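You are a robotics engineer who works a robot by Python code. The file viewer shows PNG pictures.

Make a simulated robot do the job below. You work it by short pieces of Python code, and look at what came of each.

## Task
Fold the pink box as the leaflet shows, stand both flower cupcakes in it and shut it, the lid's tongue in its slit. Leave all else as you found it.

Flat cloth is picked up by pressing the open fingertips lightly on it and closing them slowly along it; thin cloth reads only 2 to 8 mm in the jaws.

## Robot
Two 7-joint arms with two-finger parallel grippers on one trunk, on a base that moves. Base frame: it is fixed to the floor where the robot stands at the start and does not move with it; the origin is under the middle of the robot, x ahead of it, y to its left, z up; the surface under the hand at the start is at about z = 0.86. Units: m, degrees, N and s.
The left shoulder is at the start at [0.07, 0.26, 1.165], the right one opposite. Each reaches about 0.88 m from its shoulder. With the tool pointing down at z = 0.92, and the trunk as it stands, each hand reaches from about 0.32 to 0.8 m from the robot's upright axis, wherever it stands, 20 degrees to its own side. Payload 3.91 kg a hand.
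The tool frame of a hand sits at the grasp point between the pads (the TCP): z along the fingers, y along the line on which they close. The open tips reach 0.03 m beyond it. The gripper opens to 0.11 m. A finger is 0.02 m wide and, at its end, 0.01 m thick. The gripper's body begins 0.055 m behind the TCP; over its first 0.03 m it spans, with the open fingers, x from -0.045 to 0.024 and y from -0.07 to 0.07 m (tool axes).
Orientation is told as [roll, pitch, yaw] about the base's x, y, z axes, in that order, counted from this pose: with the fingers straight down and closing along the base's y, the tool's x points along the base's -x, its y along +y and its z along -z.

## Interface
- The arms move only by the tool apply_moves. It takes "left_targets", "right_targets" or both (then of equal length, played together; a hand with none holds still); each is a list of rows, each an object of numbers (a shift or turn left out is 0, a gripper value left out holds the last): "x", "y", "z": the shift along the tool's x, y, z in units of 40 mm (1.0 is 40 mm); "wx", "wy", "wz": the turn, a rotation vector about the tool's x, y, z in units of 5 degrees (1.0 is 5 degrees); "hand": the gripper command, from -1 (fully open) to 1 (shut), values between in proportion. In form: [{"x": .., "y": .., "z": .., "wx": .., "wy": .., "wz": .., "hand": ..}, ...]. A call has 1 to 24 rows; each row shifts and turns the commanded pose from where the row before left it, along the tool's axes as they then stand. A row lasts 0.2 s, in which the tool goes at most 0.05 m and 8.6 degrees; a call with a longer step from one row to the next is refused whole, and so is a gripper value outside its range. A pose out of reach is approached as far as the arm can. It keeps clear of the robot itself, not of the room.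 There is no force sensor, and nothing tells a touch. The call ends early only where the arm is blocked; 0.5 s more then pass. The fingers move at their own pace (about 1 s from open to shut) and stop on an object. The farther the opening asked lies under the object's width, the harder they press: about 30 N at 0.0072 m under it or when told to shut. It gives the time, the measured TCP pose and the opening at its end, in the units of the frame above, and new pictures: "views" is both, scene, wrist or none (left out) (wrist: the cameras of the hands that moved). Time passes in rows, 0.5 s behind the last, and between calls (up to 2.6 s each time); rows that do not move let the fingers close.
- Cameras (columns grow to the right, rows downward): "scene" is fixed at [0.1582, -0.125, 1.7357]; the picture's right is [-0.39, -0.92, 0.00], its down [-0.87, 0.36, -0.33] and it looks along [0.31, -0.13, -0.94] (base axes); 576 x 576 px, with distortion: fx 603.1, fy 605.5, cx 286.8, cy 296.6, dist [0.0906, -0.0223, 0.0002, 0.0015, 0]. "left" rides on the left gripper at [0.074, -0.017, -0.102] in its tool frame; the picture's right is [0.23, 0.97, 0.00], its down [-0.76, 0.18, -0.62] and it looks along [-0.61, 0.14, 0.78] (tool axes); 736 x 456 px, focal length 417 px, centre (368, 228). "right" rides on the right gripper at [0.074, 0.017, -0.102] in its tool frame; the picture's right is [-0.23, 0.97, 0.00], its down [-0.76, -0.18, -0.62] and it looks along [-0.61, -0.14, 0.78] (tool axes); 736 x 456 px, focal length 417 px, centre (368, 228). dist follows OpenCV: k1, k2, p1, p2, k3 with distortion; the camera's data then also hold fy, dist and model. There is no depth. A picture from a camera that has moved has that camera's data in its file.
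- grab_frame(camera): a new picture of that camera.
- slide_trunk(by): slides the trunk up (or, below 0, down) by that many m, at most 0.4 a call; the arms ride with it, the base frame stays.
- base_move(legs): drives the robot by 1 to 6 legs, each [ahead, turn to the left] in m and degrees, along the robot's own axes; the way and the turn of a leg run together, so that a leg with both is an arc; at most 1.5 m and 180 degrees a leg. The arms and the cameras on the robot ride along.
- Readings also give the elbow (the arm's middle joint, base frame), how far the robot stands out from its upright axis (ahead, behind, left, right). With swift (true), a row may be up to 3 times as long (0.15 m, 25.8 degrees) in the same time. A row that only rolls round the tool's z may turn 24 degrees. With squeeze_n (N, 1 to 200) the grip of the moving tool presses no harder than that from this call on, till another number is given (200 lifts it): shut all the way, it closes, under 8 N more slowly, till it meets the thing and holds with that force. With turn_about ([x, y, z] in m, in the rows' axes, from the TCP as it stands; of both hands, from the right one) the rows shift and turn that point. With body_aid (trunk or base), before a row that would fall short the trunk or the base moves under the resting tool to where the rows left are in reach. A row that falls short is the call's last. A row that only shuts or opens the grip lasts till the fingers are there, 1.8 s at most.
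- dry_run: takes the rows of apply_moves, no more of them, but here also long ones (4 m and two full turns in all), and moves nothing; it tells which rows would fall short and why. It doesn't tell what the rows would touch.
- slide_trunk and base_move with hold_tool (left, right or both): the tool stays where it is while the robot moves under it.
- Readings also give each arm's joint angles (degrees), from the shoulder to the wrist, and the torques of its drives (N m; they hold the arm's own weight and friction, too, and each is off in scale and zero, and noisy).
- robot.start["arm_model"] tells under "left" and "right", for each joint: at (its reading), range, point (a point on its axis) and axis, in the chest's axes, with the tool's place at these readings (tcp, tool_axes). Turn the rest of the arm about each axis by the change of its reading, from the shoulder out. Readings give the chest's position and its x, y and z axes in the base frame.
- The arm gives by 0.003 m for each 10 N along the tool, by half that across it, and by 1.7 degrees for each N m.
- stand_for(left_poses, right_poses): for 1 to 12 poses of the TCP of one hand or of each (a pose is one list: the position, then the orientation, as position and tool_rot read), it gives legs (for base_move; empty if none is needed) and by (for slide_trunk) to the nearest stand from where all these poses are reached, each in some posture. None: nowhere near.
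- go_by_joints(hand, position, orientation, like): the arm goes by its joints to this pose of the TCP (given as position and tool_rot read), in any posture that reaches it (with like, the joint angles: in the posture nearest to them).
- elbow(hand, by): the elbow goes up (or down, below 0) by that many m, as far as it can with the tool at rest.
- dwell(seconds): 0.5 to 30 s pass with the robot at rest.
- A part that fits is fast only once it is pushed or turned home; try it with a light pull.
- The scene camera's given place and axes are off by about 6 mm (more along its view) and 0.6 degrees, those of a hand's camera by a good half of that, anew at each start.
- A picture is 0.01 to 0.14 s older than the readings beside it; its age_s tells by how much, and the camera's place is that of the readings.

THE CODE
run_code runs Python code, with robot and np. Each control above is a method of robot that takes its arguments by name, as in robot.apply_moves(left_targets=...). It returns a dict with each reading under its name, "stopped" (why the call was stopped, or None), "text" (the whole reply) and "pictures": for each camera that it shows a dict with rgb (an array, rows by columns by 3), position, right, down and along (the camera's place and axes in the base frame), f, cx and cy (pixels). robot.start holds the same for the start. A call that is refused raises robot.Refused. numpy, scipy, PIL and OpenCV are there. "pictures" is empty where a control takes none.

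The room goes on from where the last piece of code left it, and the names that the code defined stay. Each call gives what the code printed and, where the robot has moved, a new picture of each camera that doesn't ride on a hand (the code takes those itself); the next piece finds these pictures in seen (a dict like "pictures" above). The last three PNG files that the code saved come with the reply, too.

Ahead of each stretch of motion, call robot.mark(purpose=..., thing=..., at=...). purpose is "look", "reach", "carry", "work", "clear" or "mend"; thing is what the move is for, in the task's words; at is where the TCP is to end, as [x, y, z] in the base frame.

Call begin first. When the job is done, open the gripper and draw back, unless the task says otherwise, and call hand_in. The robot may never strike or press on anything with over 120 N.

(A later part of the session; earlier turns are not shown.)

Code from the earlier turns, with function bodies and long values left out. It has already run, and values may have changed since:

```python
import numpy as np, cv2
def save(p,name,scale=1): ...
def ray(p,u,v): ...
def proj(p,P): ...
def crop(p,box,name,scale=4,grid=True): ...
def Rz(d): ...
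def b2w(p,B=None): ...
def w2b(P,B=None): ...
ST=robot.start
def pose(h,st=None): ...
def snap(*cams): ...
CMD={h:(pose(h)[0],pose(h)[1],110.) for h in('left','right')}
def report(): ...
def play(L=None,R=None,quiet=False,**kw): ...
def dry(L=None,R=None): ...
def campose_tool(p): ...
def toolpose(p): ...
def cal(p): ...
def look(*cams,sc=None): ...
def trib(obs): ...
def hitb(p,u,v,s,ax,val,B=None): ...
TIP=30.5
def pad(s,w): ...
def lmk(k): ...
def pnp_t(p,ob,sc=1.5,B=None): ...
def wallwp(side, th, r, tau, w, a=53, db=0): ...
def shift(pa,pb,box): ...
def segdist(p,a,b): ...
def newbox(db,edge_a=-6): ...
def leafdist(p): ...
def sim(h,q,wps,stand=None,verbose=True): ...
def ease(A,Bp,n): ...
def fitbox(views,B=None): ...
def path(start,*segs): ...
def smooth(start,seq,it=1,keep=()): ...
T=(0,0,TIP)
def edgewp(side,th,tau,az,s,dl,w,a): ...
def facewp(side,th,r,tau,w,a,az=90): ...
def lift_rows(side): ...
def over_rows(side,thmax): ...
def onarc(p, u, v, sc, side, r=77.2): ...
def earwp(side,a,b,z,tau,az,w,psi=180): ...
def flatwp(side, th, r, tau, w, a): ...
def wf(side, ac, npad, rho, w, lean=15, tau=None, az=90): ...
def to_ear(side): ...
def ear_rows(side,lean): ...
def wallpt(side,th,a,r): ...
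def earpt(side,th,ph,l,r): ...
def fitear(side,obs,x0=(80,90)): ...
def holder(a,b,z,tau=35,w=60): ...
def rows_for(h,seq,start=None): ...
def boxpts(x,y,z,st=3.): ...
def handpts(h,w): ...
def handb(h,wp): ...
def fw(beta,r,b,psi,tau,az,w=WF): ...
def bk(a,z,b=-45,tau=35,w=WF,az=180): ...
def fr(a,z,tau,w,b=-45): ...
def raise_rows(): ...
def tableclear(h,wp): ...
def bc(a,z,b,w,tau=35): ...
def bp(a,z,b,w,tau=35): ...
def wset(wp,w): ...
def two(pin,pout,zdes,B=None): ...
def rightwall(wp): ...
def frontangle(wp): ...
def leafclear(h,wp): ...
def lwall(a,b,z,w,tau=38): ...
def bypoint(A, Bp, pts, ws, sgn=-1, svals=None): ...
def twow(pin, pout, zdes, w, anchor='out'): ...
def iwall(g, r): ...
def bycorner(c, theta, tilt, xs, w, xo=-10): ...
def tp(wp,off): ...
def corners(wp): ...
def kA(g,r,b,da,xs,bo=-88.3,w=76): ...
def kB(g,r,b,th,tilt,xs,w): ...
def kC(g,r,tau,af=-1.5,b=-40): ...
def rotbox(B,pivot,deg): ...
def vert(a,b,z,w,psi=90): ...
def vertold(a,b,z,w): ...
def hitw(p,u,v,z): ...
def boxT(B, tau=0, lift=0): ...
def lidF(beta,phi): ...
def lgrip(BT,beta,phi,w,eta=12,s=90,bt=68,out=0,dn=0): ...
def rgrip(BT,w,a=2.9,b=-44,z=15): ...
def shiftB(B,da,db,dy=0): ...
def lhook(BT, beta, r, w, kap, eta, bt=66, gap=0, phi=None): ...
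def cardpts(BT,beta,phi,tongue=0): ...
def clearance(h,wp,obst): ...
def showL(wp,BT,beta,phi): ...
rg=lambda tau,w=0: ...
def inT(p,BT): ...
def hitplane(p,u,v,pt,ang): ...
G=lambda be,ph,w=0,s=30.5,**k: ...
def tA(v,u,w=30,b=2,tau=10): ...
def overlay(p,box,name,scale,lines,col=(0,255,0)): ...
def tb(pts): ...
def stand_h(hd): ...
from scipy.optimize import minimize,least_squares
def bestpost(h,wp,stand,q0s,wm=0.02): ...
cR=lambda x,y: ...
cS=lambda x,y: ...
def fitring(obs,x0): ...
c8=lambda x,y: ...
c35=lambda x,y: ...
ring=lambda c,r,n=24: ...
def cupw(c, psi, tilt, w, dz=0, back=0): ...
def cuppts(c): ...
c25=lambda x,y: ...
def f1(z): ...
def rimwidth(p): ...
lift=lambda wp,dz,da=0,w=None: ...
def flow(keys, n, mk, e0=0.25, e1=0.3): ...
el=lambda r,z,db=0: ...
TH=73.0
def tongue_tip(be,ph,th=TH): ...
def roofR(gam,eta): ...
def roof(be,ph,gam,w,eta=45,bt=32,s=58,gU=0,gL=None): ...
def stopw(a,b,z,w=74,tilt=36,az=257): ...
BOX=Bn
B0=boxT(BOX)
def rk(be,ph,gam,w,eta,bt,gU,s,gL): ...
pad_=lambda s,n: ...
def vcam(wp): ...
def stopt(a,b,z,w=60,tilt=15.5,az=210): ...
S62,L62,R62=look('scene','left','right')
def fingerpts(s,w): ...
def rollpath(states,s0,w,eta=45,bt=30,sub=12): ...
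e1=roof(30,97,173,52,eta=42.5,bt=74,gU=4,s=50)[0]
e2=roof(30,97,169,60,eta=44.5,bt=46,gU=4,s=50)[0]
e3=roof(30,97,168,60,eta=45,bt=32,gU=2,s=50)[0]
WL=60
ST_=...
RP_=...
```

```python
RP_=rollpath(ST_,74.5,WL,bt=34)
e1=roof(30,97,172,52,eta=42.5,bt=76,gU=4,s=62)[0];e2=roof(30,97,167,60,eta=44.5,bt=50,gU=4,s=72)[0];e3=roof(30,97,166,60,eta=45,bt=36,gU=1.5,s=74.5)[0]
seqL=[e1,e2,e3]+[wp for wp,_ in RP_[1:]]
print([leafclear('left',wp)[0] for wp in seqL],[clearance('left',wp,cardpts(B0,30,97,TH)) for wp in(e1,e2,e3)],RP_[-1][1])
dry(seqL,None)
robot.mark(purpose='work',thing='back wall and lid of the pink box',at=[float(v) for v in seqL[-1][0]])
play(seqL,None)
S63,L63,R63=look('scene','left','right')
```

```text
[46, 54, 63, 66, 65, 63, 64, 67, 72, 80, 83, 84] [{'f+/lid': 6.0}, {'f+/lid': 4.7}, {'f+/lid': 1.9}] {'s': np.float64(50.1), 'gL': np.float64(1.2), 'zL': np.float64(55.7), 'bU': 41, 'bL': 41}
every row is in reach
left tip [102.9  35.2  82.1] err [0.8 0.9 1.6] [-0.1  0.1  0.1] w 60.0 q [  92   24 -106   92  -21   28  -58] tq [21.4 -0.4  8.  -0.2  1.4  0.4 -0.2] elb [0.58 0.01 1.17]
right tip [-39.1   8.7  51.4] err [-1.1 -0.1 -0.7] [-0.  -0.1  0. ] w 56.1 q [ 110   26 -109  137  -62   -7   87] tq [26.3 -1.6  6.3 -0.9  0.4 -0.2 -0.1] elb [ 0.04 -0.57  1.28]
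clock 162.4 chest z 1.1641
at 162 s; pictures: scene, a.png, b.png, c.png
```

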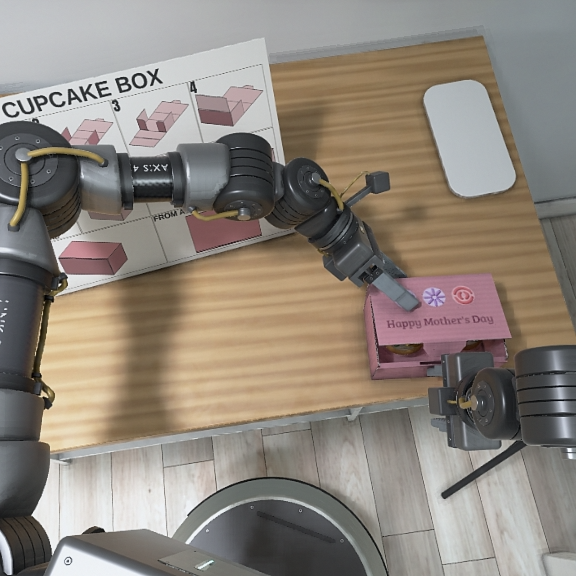

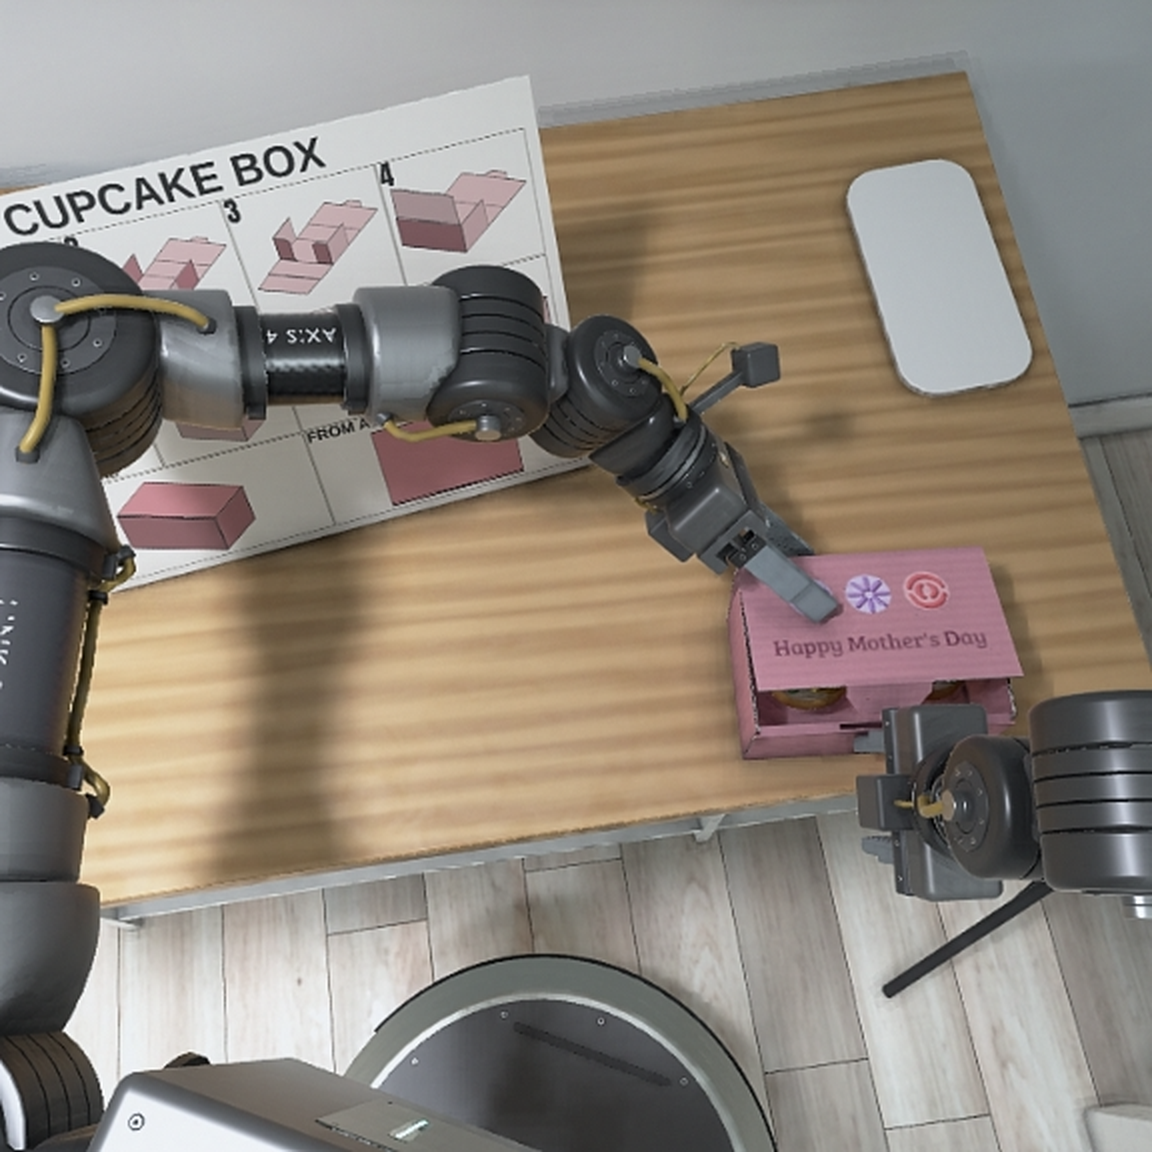

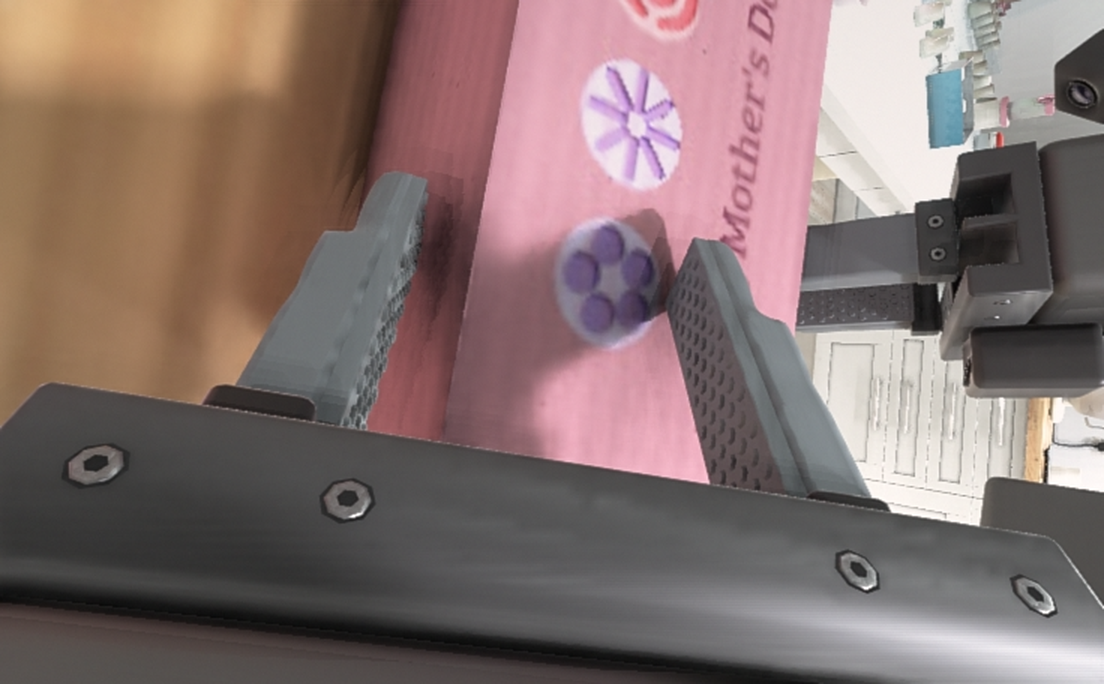

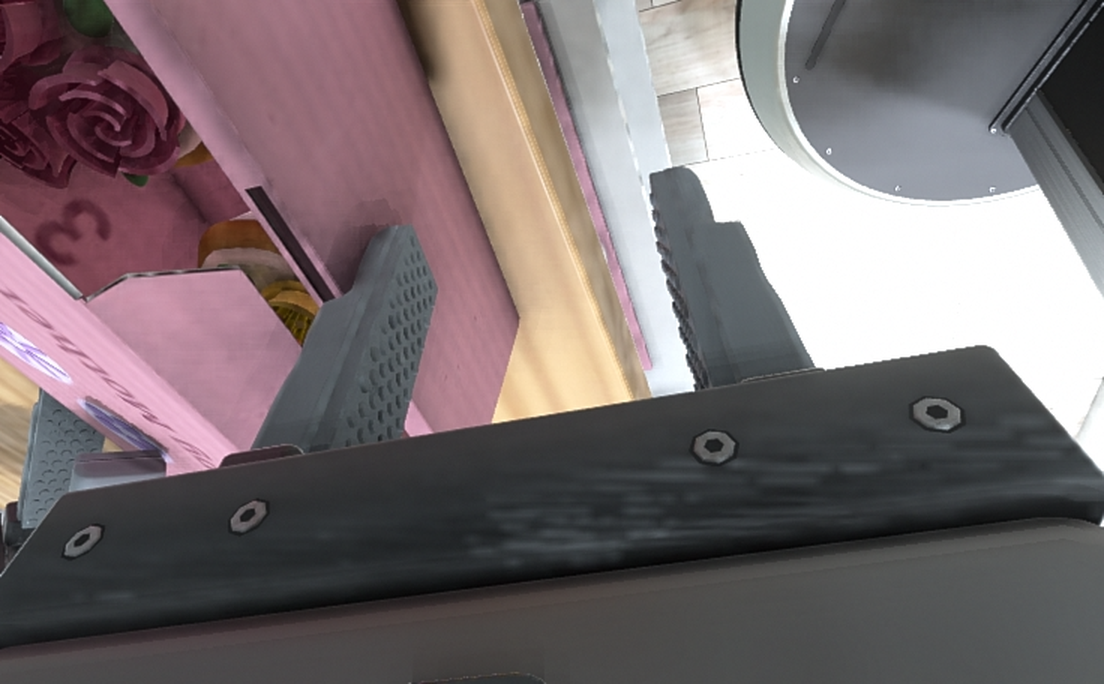

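```python
crop(R63,(0,100,260,290),'a.png',5)
crop(S63,(360,265,520,390),'b.png',8)
```

```text
at 162 s; pictures: a.png, b.png
```

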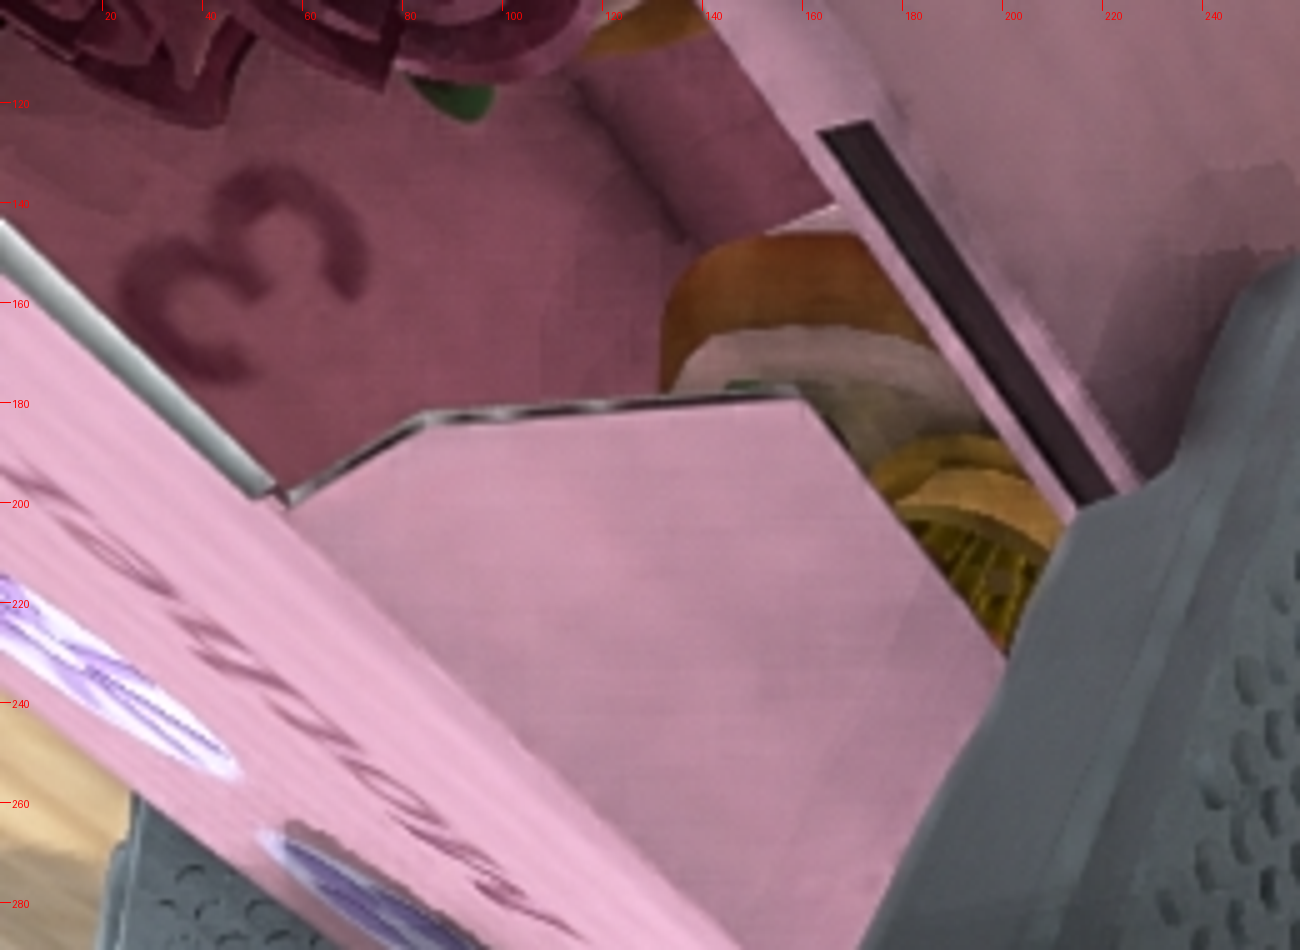

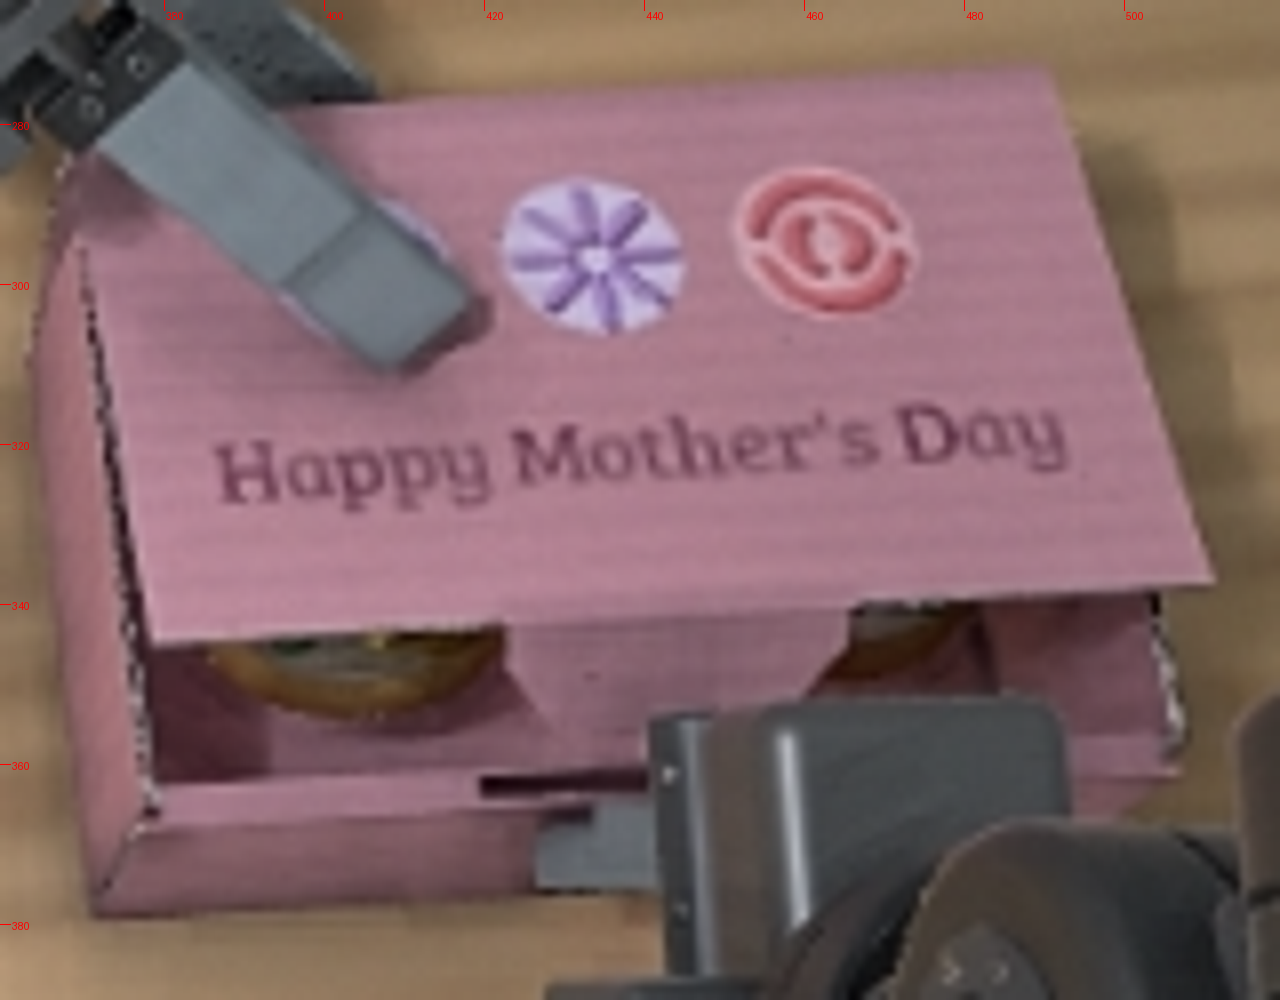

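```python
r5=lambda x,y:((x+.5)/5-.5,100+(y+.5)/5-.5);s8=lambda x,y:(360+(x+.5)/8-.5,265+(y+.5)/8-.5)
def model(x):
    da,db,dy,be,ph,th,lt,hw,ll=x[:9];h2,e,n=lidF(be,ph);t=np.radians(ph+th);et=np.array([np.cos(t),0,np.sin(t)]);nt=np.array([-et[2],0,et[0]]);b=np.array([0,1.,0]);cr=h2+ll*e
    M={'slRb':[4.3,-29.6,79.3],'slRf':[0.75,-29.6,79.3],'slL':[2.5,29.8,79.3],'FLb':[-0.3,87,0.7],'lidFL':cr-0.75*n+86.6*b,'lidFR':cr-0.75*n-86.6*b,'lidBR':h2-0.75*n-86.6*b,
       'rootR':cr-0.75*nt-28.5*b,'shR':cr+6.3*et-0.75*nt-28.5*b,'shL':cr+6.3*et-0.75*nt+28.5*b,'tipR':cr+lt*et-0.75*nt-hw*b,'tipL':cr+lt*et-0.75*nt+hw*b}
    return M,shiftB(BOX,da,db,dy),cr,cr+lt*et
def linedist(p,A,B_,uv):
    a,b=proj(p,np.array([A,B_]));d=(b-a)/np.linalg.norm(b-a);v=np.array(uv)-a;return v[0]*d[1]-v[1]*d[0]
def fitlid(Rp,obsR,linR,Sp,obsS,x0,prior=None):
    def f(x):
        M,Bn,_,_=model(x);wv=lambda k:b2w(np.array(M[k] if isinstance(k,str) else k,float)/1000,Bn);pR=dict(Rp,position=Rp['position']+x[9:12]/1000);out=[]
        for k,uv in obsR.items(): out+=list((proj(pR,wv(k))[0]-uv)/0.7)
        for (k1,k2),uv in linR: out.append(linedist(pR,wv(k1),wv(k2),uv)/0.7)
        for k,uv in obsS.items(): out+=list((proj(Sp,wv(k))[0]-uv)/0.4)
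        return out+list(x[9:12]/1.0)+list((x[6:9]-(prior if prior is not None else [22.3,18,107.8]))/([1,1.5,1] if prior is None else [.1,.1,.1]))
    s=least_squares(f,x0,loss='soft_l1');M,Bn,cr,tip=model(s.x);print(np.round(s.x,2),'rms',np.round(np.std(s.fun),2),'crease',np.round(cr,1),'tip',np.round(tip,1));return s.x,Bn,s.fun
x,Bn,res=fitlid(R63,{'slRb':r5(818,131),'slRf':r5(870,120),'rootR':r5(290,510),'shR':r5(425,425),'tipR':r5(802,402)},
  [(('tipR','tipL'),r5(1005,655)),(('slRb',(4.3,29.6,79.3)),r5(1078,508)),(('slRf',(0.75,29.6,79.3)),r5(1120,490)),(('lidFL','lidFR'),r5(0,272)),(('lidFL','lidFR'),r5(255,497))],
  S63,{'lidFL':s8(153,641),'lidFR':s8(1215,578),'lidBR':s8(1047,68),'shL':s8(507,665),'tipL':s8(555,732),'shR':s8(848,645),'slL':s8(480,788),'FLb':s8(92,918)},np.array([-1,0,0.5,80,163,73,22.3,18,107.8,0,0,0.]))
print(np.round(res,1))
Pm,Rm=pose('left');h2,e,n=lidF(x[3],x[4]);B_=np.radians(x[3]);nb=np.array([-np.sin(B_),0,np.cos(B_)])
U=w2b(Pm+fingerpts(1,60)@Rm.T/1000,Bn)*1000;Lp=w2b(Pm+fingerpts(-1,60)@Rm.T/1000,Bn)*1000
k=np.argmax(U@n);print('U gap',round(-0.75-(U[k]-h2)@n,1),'s',round((U[k]-h2)@e,1),'L gap',round(-0.75-np.max((Lp-h2)@nb),1))
```

```text
[ -0.07   0.9    0.71  78.57 164.61  72.72  23.3   17.63 107.29   0.87  -0.     0.07] rms 1.53 crease [ 21.6   0.  108.1] tip [ 9.   0.  88.5]
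[ 0.5 -0.4 -0.1  0.8  0.1 -0.1 -6.   3.2 -0.  -0.5  0.7 -1.   0.8  2.8  0.1  1.2  3.  -0.9  3.2 -0.5 -0.2 -0.6 -0.6  1.6  0.6  0.7 -0.7  0.3 -0.7
 -1.1 -0.2  0.9 -0.   0.1  1.  -0.2 -0.5]
U gap 1.8 s 51.7 L gap 0.5
at 162 s; pictures: none, as the robot has not moved
```

```python
BOX=Bn;B0=boxT(BOX);LT=23.3;LL=107.3;TH=72.7
def tipline(Rp,uv1,uv2,Sp,uvS,t):
    o,d1=ray(Rp,*uv1);_,d2=ray(Rp,*uv2);n=np.cross(d1,d2);o=o+np.array(t)/1000;s,ds=ray(Sp,*uvS);X=s+ds*((o-s)@n)/(ds@n);return np.round(w2b(X)*1000,1)
print('outer tip edge',tipline(R63,r5(802,402),r5(1005,655),S63,s8(555,732),x[9:12]))
def solve_tip(a,z,th=None):
    return least_squares(lambda v:tongue_tip(v[0],v[1],th or TH)[1][[0,2]]-[a,z],[80,166]).x
ref=roof(x[3],x[4],140,WL,bt=34,gL=0)[0];OFF=CMD['left'][0]-ref[0];print('offset',np.round(Rz(-BOX['yaw'])@OFF*1000,1))
def rpose(be,ph,gam=140,gL=0):
    wp=roof(be,ph,gam,WL,bt=34,gL=gL)[0];return (wp[0]+OFF,wp[1],WL)
t1=solve_tip(6.3,85);t2=solve_tip(3.7,81.3);print(t1,t2,np.round(tp(rpose(*t2),T)-tp(CMD['left'],T),1))
robot.mark(purpose='work',thing="lid's tongue into the slit",at=[float(v) for v in rpose(89.3,181,146)[0]])
play([rpose(*t1),rpose(*t2)],None)
S64,L64,R64=look('scene','left','right')
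crop(R64,(0,100,260,290),'a.png',5);crop(S64,(360,265,520,390),'b.png',8)
```

```text
outer tip edge [ 9.  18.2 88.1]
offset [ 0.3 -2.3  0. ]
[ 80.3658 166.5737] [ 82.1662 168.5852] [-3.7 -0.2 -3. ]
left tip [99.3 33.1 76.8] err [ 0.4  1.1 -0.6] [-0.1 -0.  -0.1] w 60.0 q [  91   24 -106   93  -21   26  -58] tq [21.6 -0.5  8.1  0.3  1.3  0.3 -0.1] elb [0.58 0.01 1.16]
right tip [-38.9   8.3  51.4] err [-1.1 -0.  -0.7] [-0.  -0.1  0. ] w 56.1 q [ 110   26 -109  137  -62   -7   87] tq [26.7 -1.   6.1 -0.9  0.4 -0.2 -0.1] elb [ 0.04 -0.57  1.28]
clock 163.2 chest z 1.1641
at 163 s; pictures: scene, c.png, a.png, b.png
```

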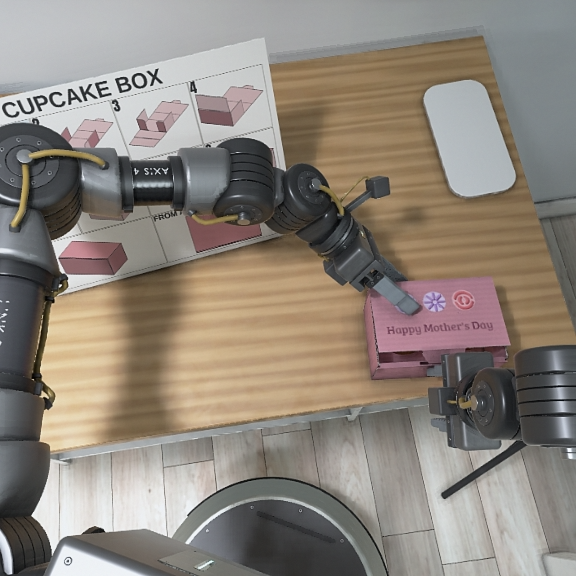

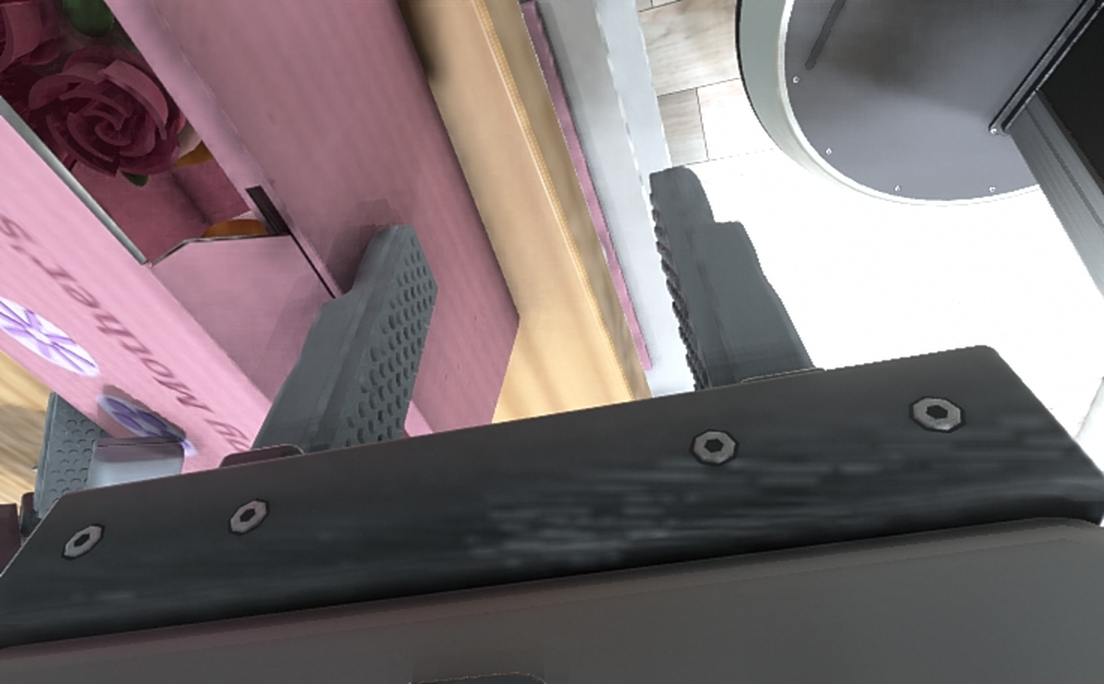

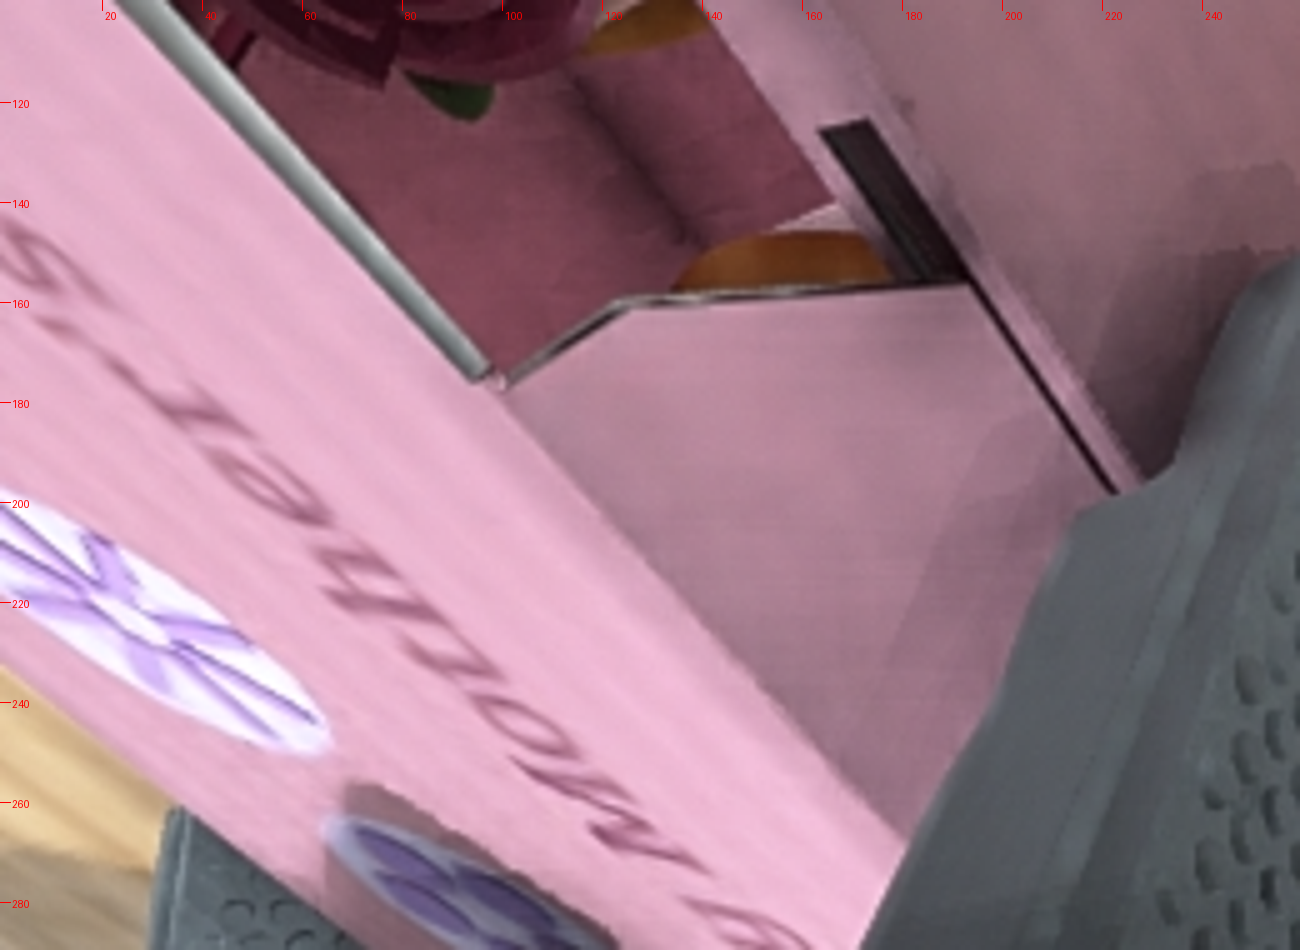

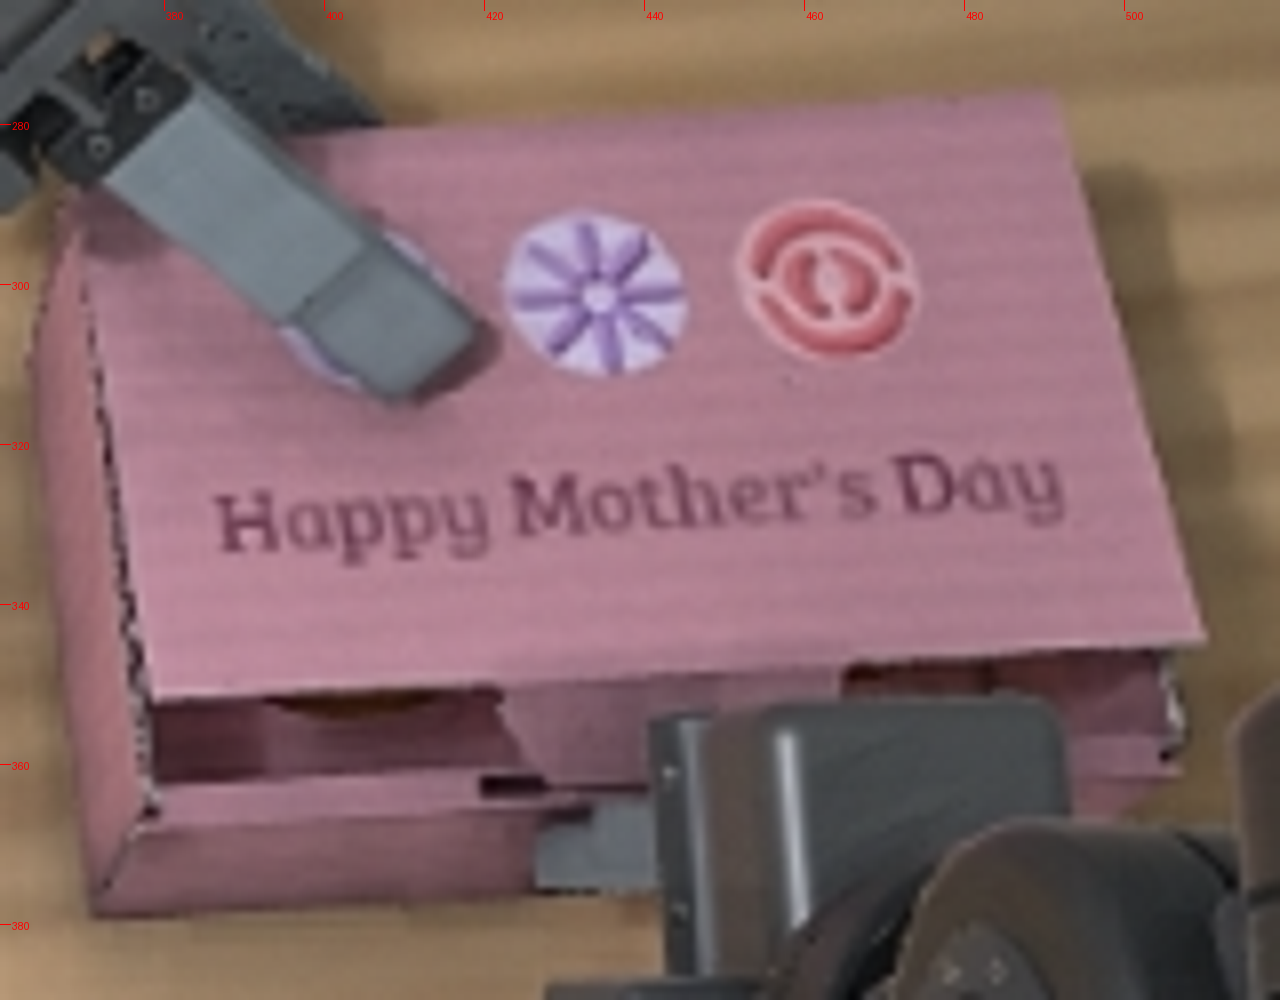

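```python
import inspect
S,Rr,Ll=[cal(snap(c)) for c in ('scene','right','left')]
crop(Rr,(0,60,330,330),'a.png',3.5)
c=proj(S,b2w(np.array([20,0,80])/1000))[0];print(c)
crop(S,(int(c[0]-70),int(c[1]-80),int(c[0]+70),int(c[1]+50)),'b.png',7)
save(Ll,'c.png',1.5)
report()
for be,ph,g in [(82.17,168.59,140),(82.7,171,140.5),(85,172.5,142),(87.5,174,143.5),(89,176,145),(89.3,178.5,146),(89.3,181,147),(89.3,183,147)]:
    cr,tip=tongue_tip(be,ph)
    print(be,ph,np.round(cr,1),np.round(tip,1),roof(be,ph,g,WL,bt=34,gL=0)[1], np.round(tp(rpose(be,ph,g),(0,0,30)),1) if False else '')
print(OFF,WL)
```

```text
[439.8683 348.7918]
left tip [99.3 33.1 76.8] err [ 0.4  1.1 -0.6] [-0.1 -0.  -0.1] w 60.0 q [  91   24 -106   93  -21   26  -58] tq [21.6 -0.5  8.1  0.3  1.3  0.3 -0.1] elb [0.58 0.01 1.16]
right tip [-38.9   8.3  51.4] err [-1.1 -0.  -0.7] [-0.  -0.1  0. ] w 56.1 q [ 110   26 -109  137  -62   -7   87] tq [26.7 -1.   6.1 -0.9  0.4 -0.2 -0.1] elb [ 0.04 -0.57  1.28]
clock 163.2 chest z 1.1641
82.17 168.59 [ 14.9   0.  101.7] [ 3.8  0.  81.2] {'s': np.float64(50.2), 'gL': np.float64(-0.0), 'zL': np.float64(52.6), 'bU': 41, 'bL': 41} 
82.7 171 [13.3  0.  97.4] [ 3.1  0.  76.4] {'s': np.float64(50.1), 'gL': np.float64(-0.0), 'zL': np.float64(51.0), 'bU': 41, 'bL': 41} 
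85 172.5 [ 9.7  0.  94.9] [ 0.1  0.  73.7] {'s': np.float64(49.7), 'gL': np.float64(-0.0), 'zL': np.float64(51.2), 'bU': 41, 'bL': 41} 
87.5 174 [ 5.9  0.  92.4] [-3.2  0.  70.9] {'s': np.float64(49.1), 'gL': np.float64(-0.0), 'zL': np.float64(51.4), 'bU': 41, 'bL': 41} 
89 176 [ 3.5  0.  88.7] [-4.9  0.  67. ] {'s': np.float64(49.1), 'gL': np.float64(-0.0), 'zL': np.float64(51.0), 'bU': 41, 'bL': 41} 
89.3 178.5 [ 2.8  0.  84.1] [-4.6  0.  62. ] {'s': np.float64(49.4), 'gL': np.float64(0.0), 'zL': np.float64(49.7), 'bU': 41, 'bL': 41} 
89.3 181 [ 2.8  0.  79.4] [-3.6  0.  57. ] {'s': np.float64(50.0), 'gL': np.float64(0.0), 'zL': np.float64(48.4), 'bU': 41, 'bL': 41} 
89.3 183 [ 2.9  0.  75.6] [-2.7  0.  53. ] {'s': np.float64(50.0), 'gL': np.float64(0.0), 'zL': np.float64(46.7), 'bU': 41, 'bL': 41} 
[-0.0005 -0.0023  0.    ] 60
at 163 s; pictures: a.png, b.png, c.png
```

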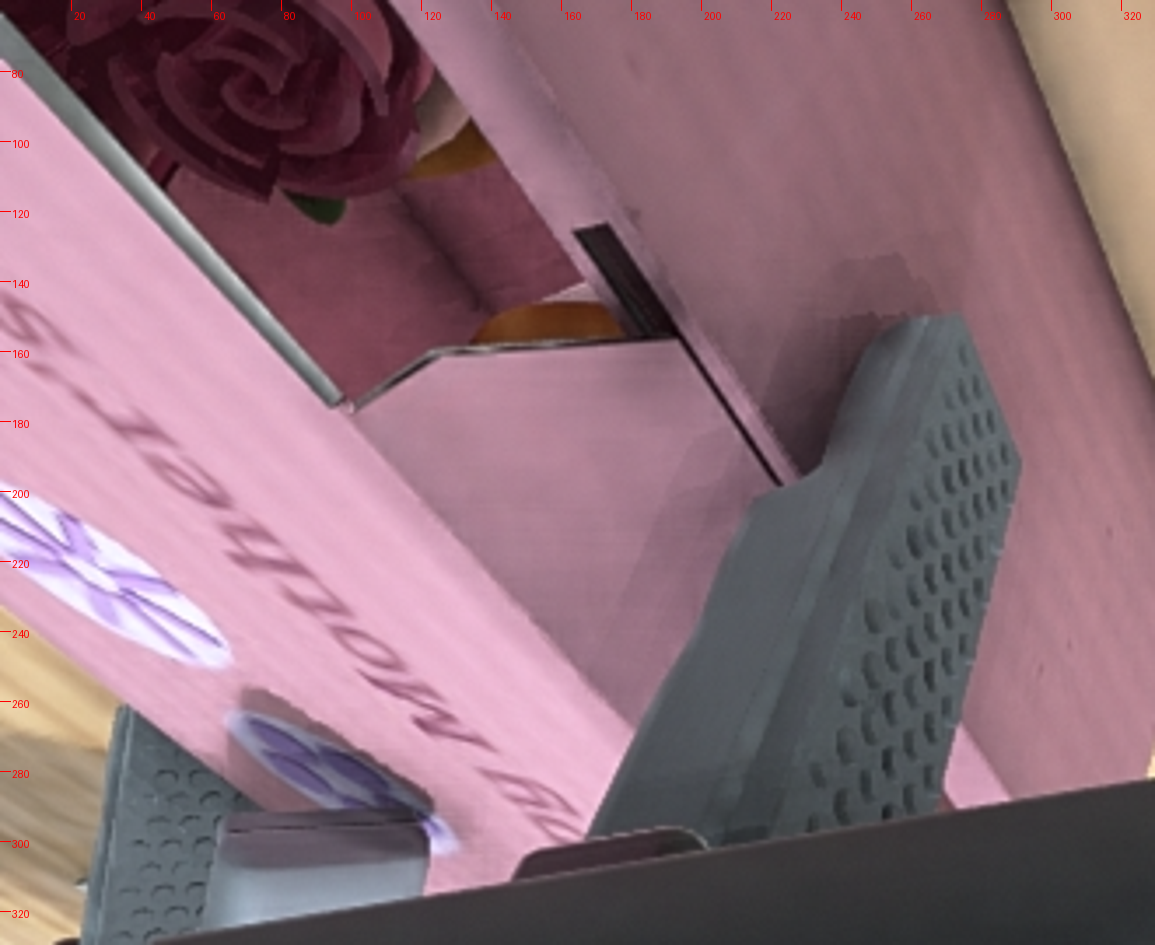

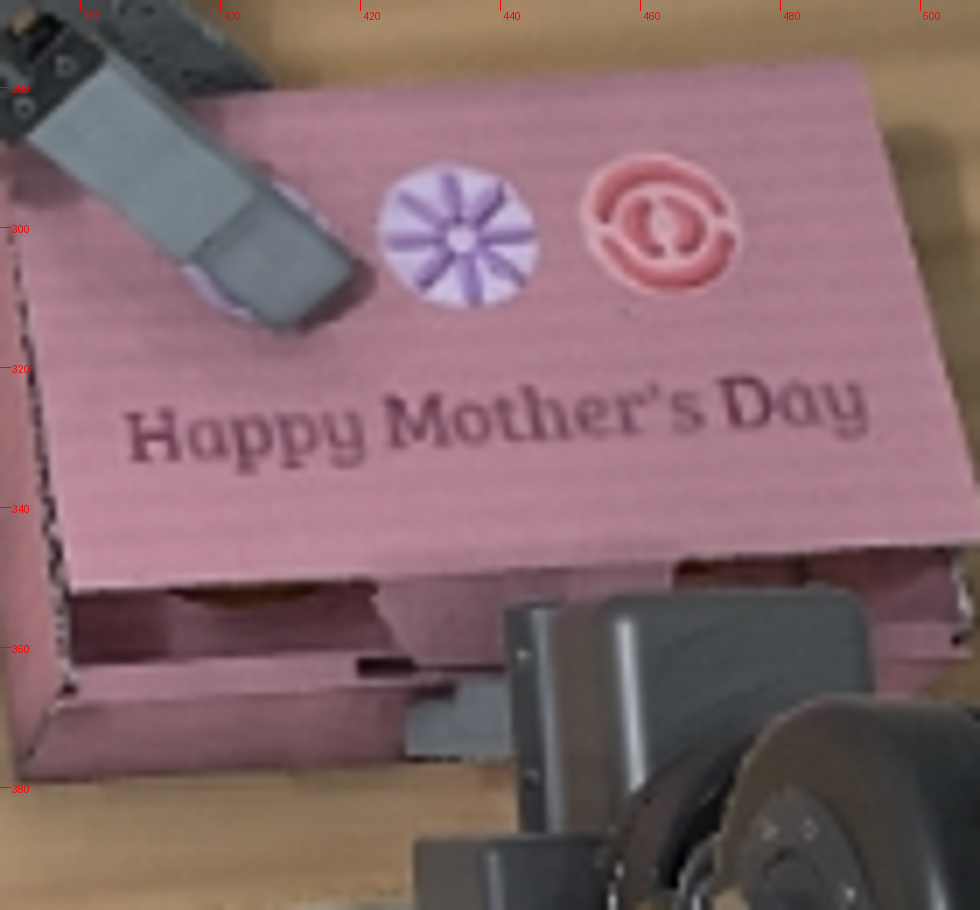

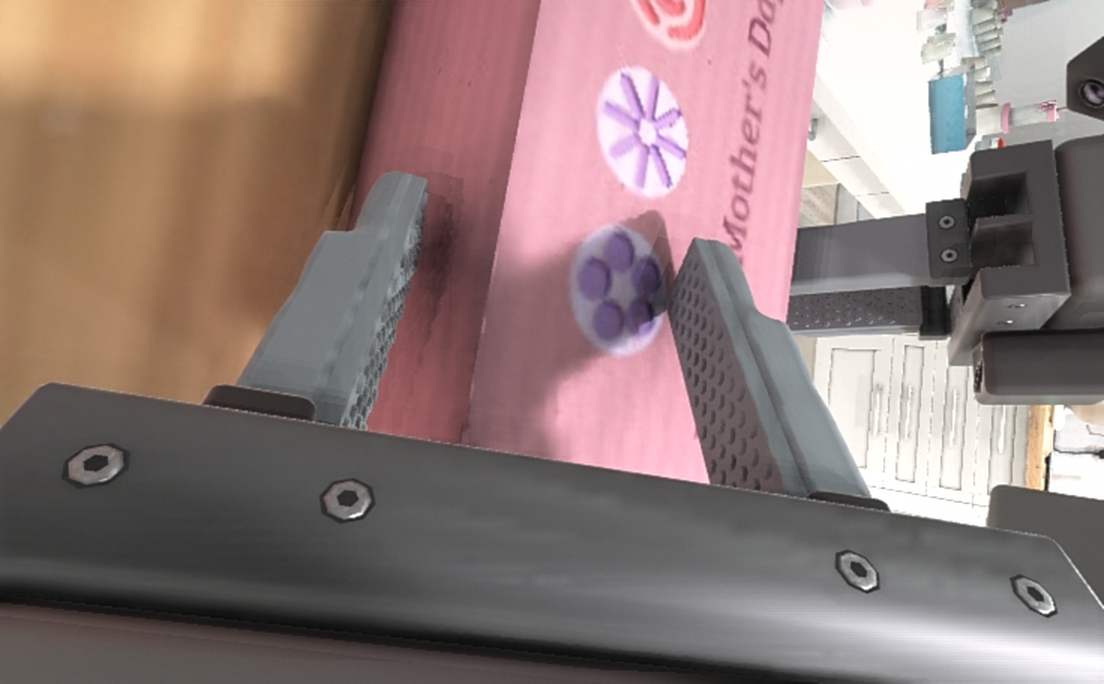

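```python
wps=[rpose(82.45,169.8,140.2),rpose(82.9,171,140.6)]
robot.mark(purpose='work',thing="lid's tongue into the slit",at=[float(x) for x in wps[-1][0]])
play(wps,None)
S65,R65=[cal(snap(c)) for c in ('scene','right')]
crop(R65,(0,60,330,330),'a.png',3.5)
crop(S65,(369,268,509,398),'b.png',7)
```

```text
left tip [98.5 32.5 75.8] err [ 0.8  0.5 -0.1] [-0.2  0.2 -0.1] w 60.1 q [  91   24 -106   94  -21   26  -58] tq [21.8  0.9  7.3  0.1  1.1  0.3 -0.2] elb [0.58 0.01 1.16]
right tip [-38.9   8.3  51.5] err [-1.1 -0.  -0.6] [-0.  -0.1  0. ] w 56.1 q [ 110   26 -109  137  -62   -7   86] tq [26.  -0.5  6.1 -1.   0.3 -0.2 -0. ] elb [ 0.04 -0.57  1.28]
clock 163.8 chest z 1.1641
at 164 s; pictures: scene, a.png, b.png
```

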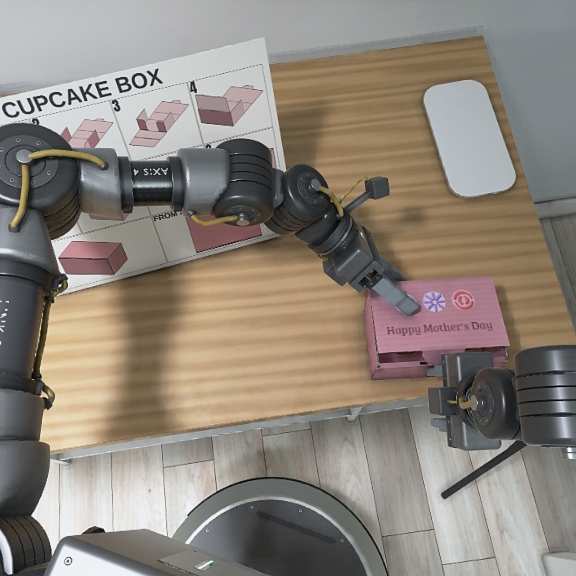

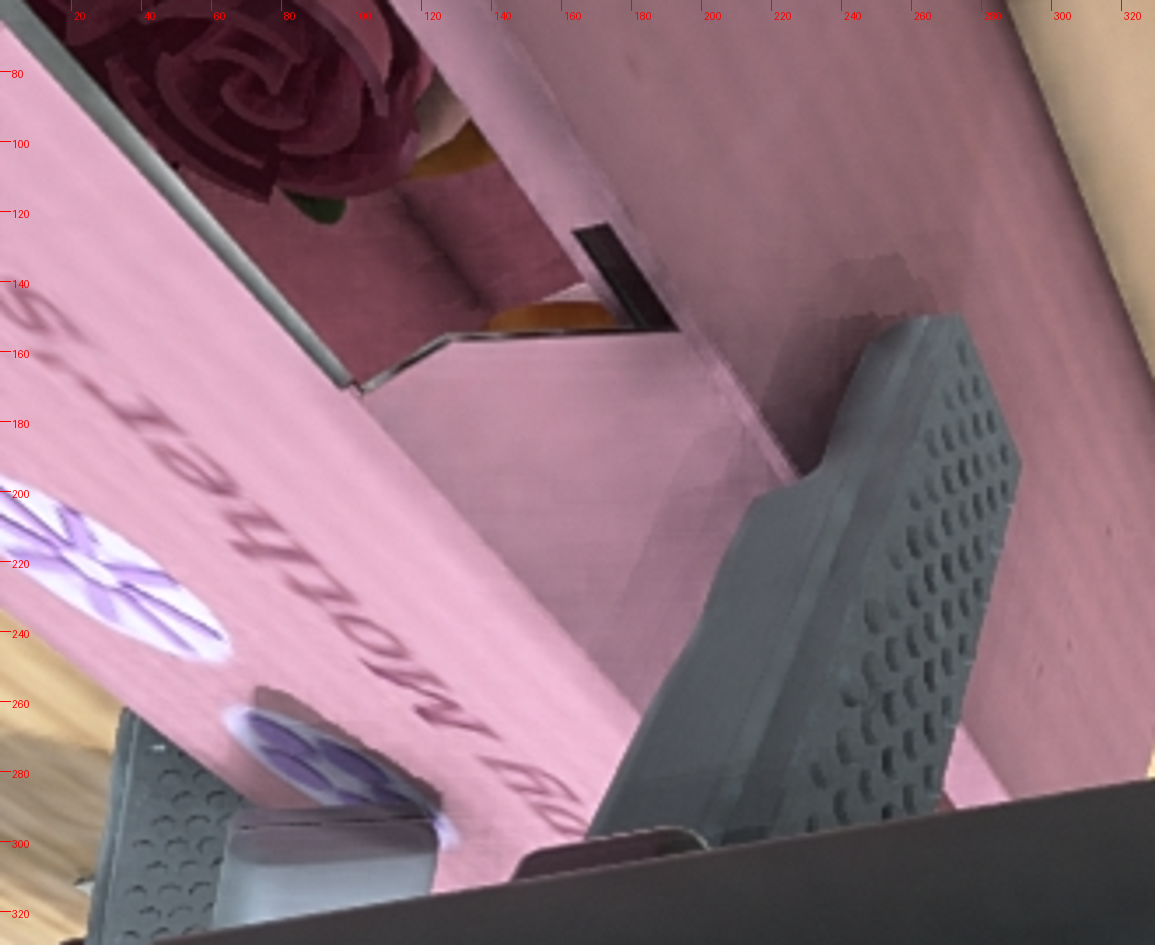

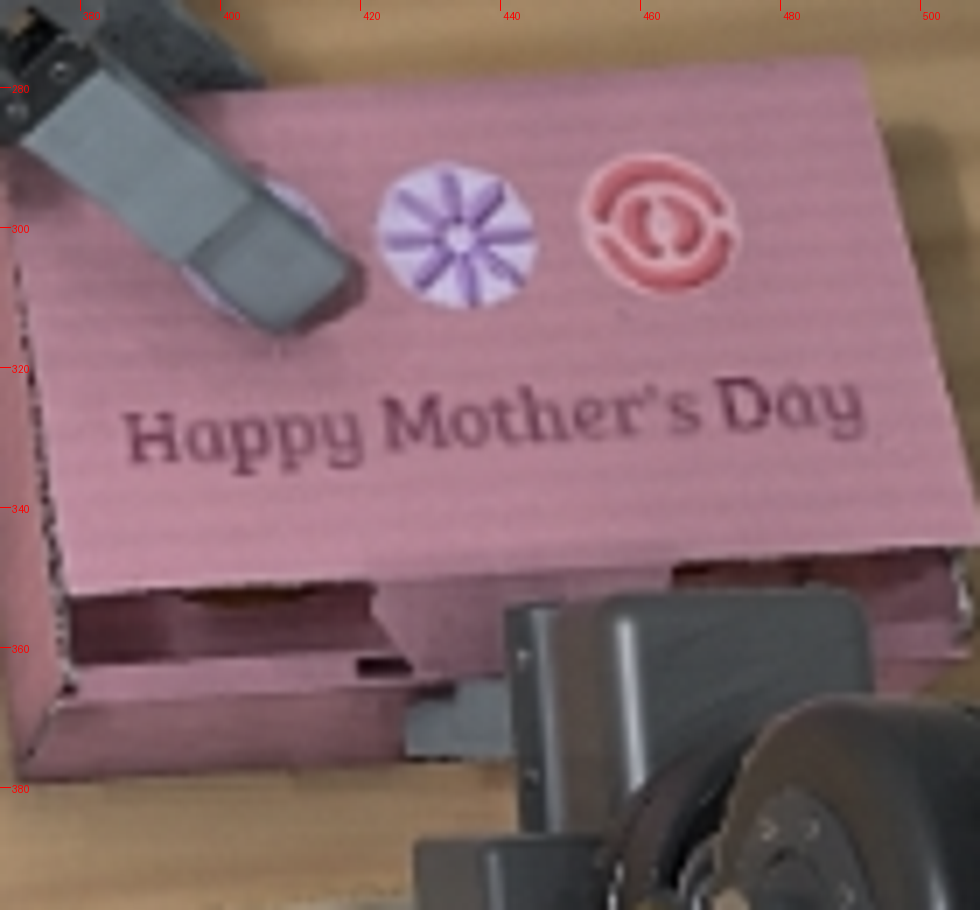

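```python
crop(R65,(150,110,240,210),'a.png',10)
crop(Rr,(150,110,240,210),'b.png',10)
```

```text
at 164 s; pictures: a.png, b.png
```

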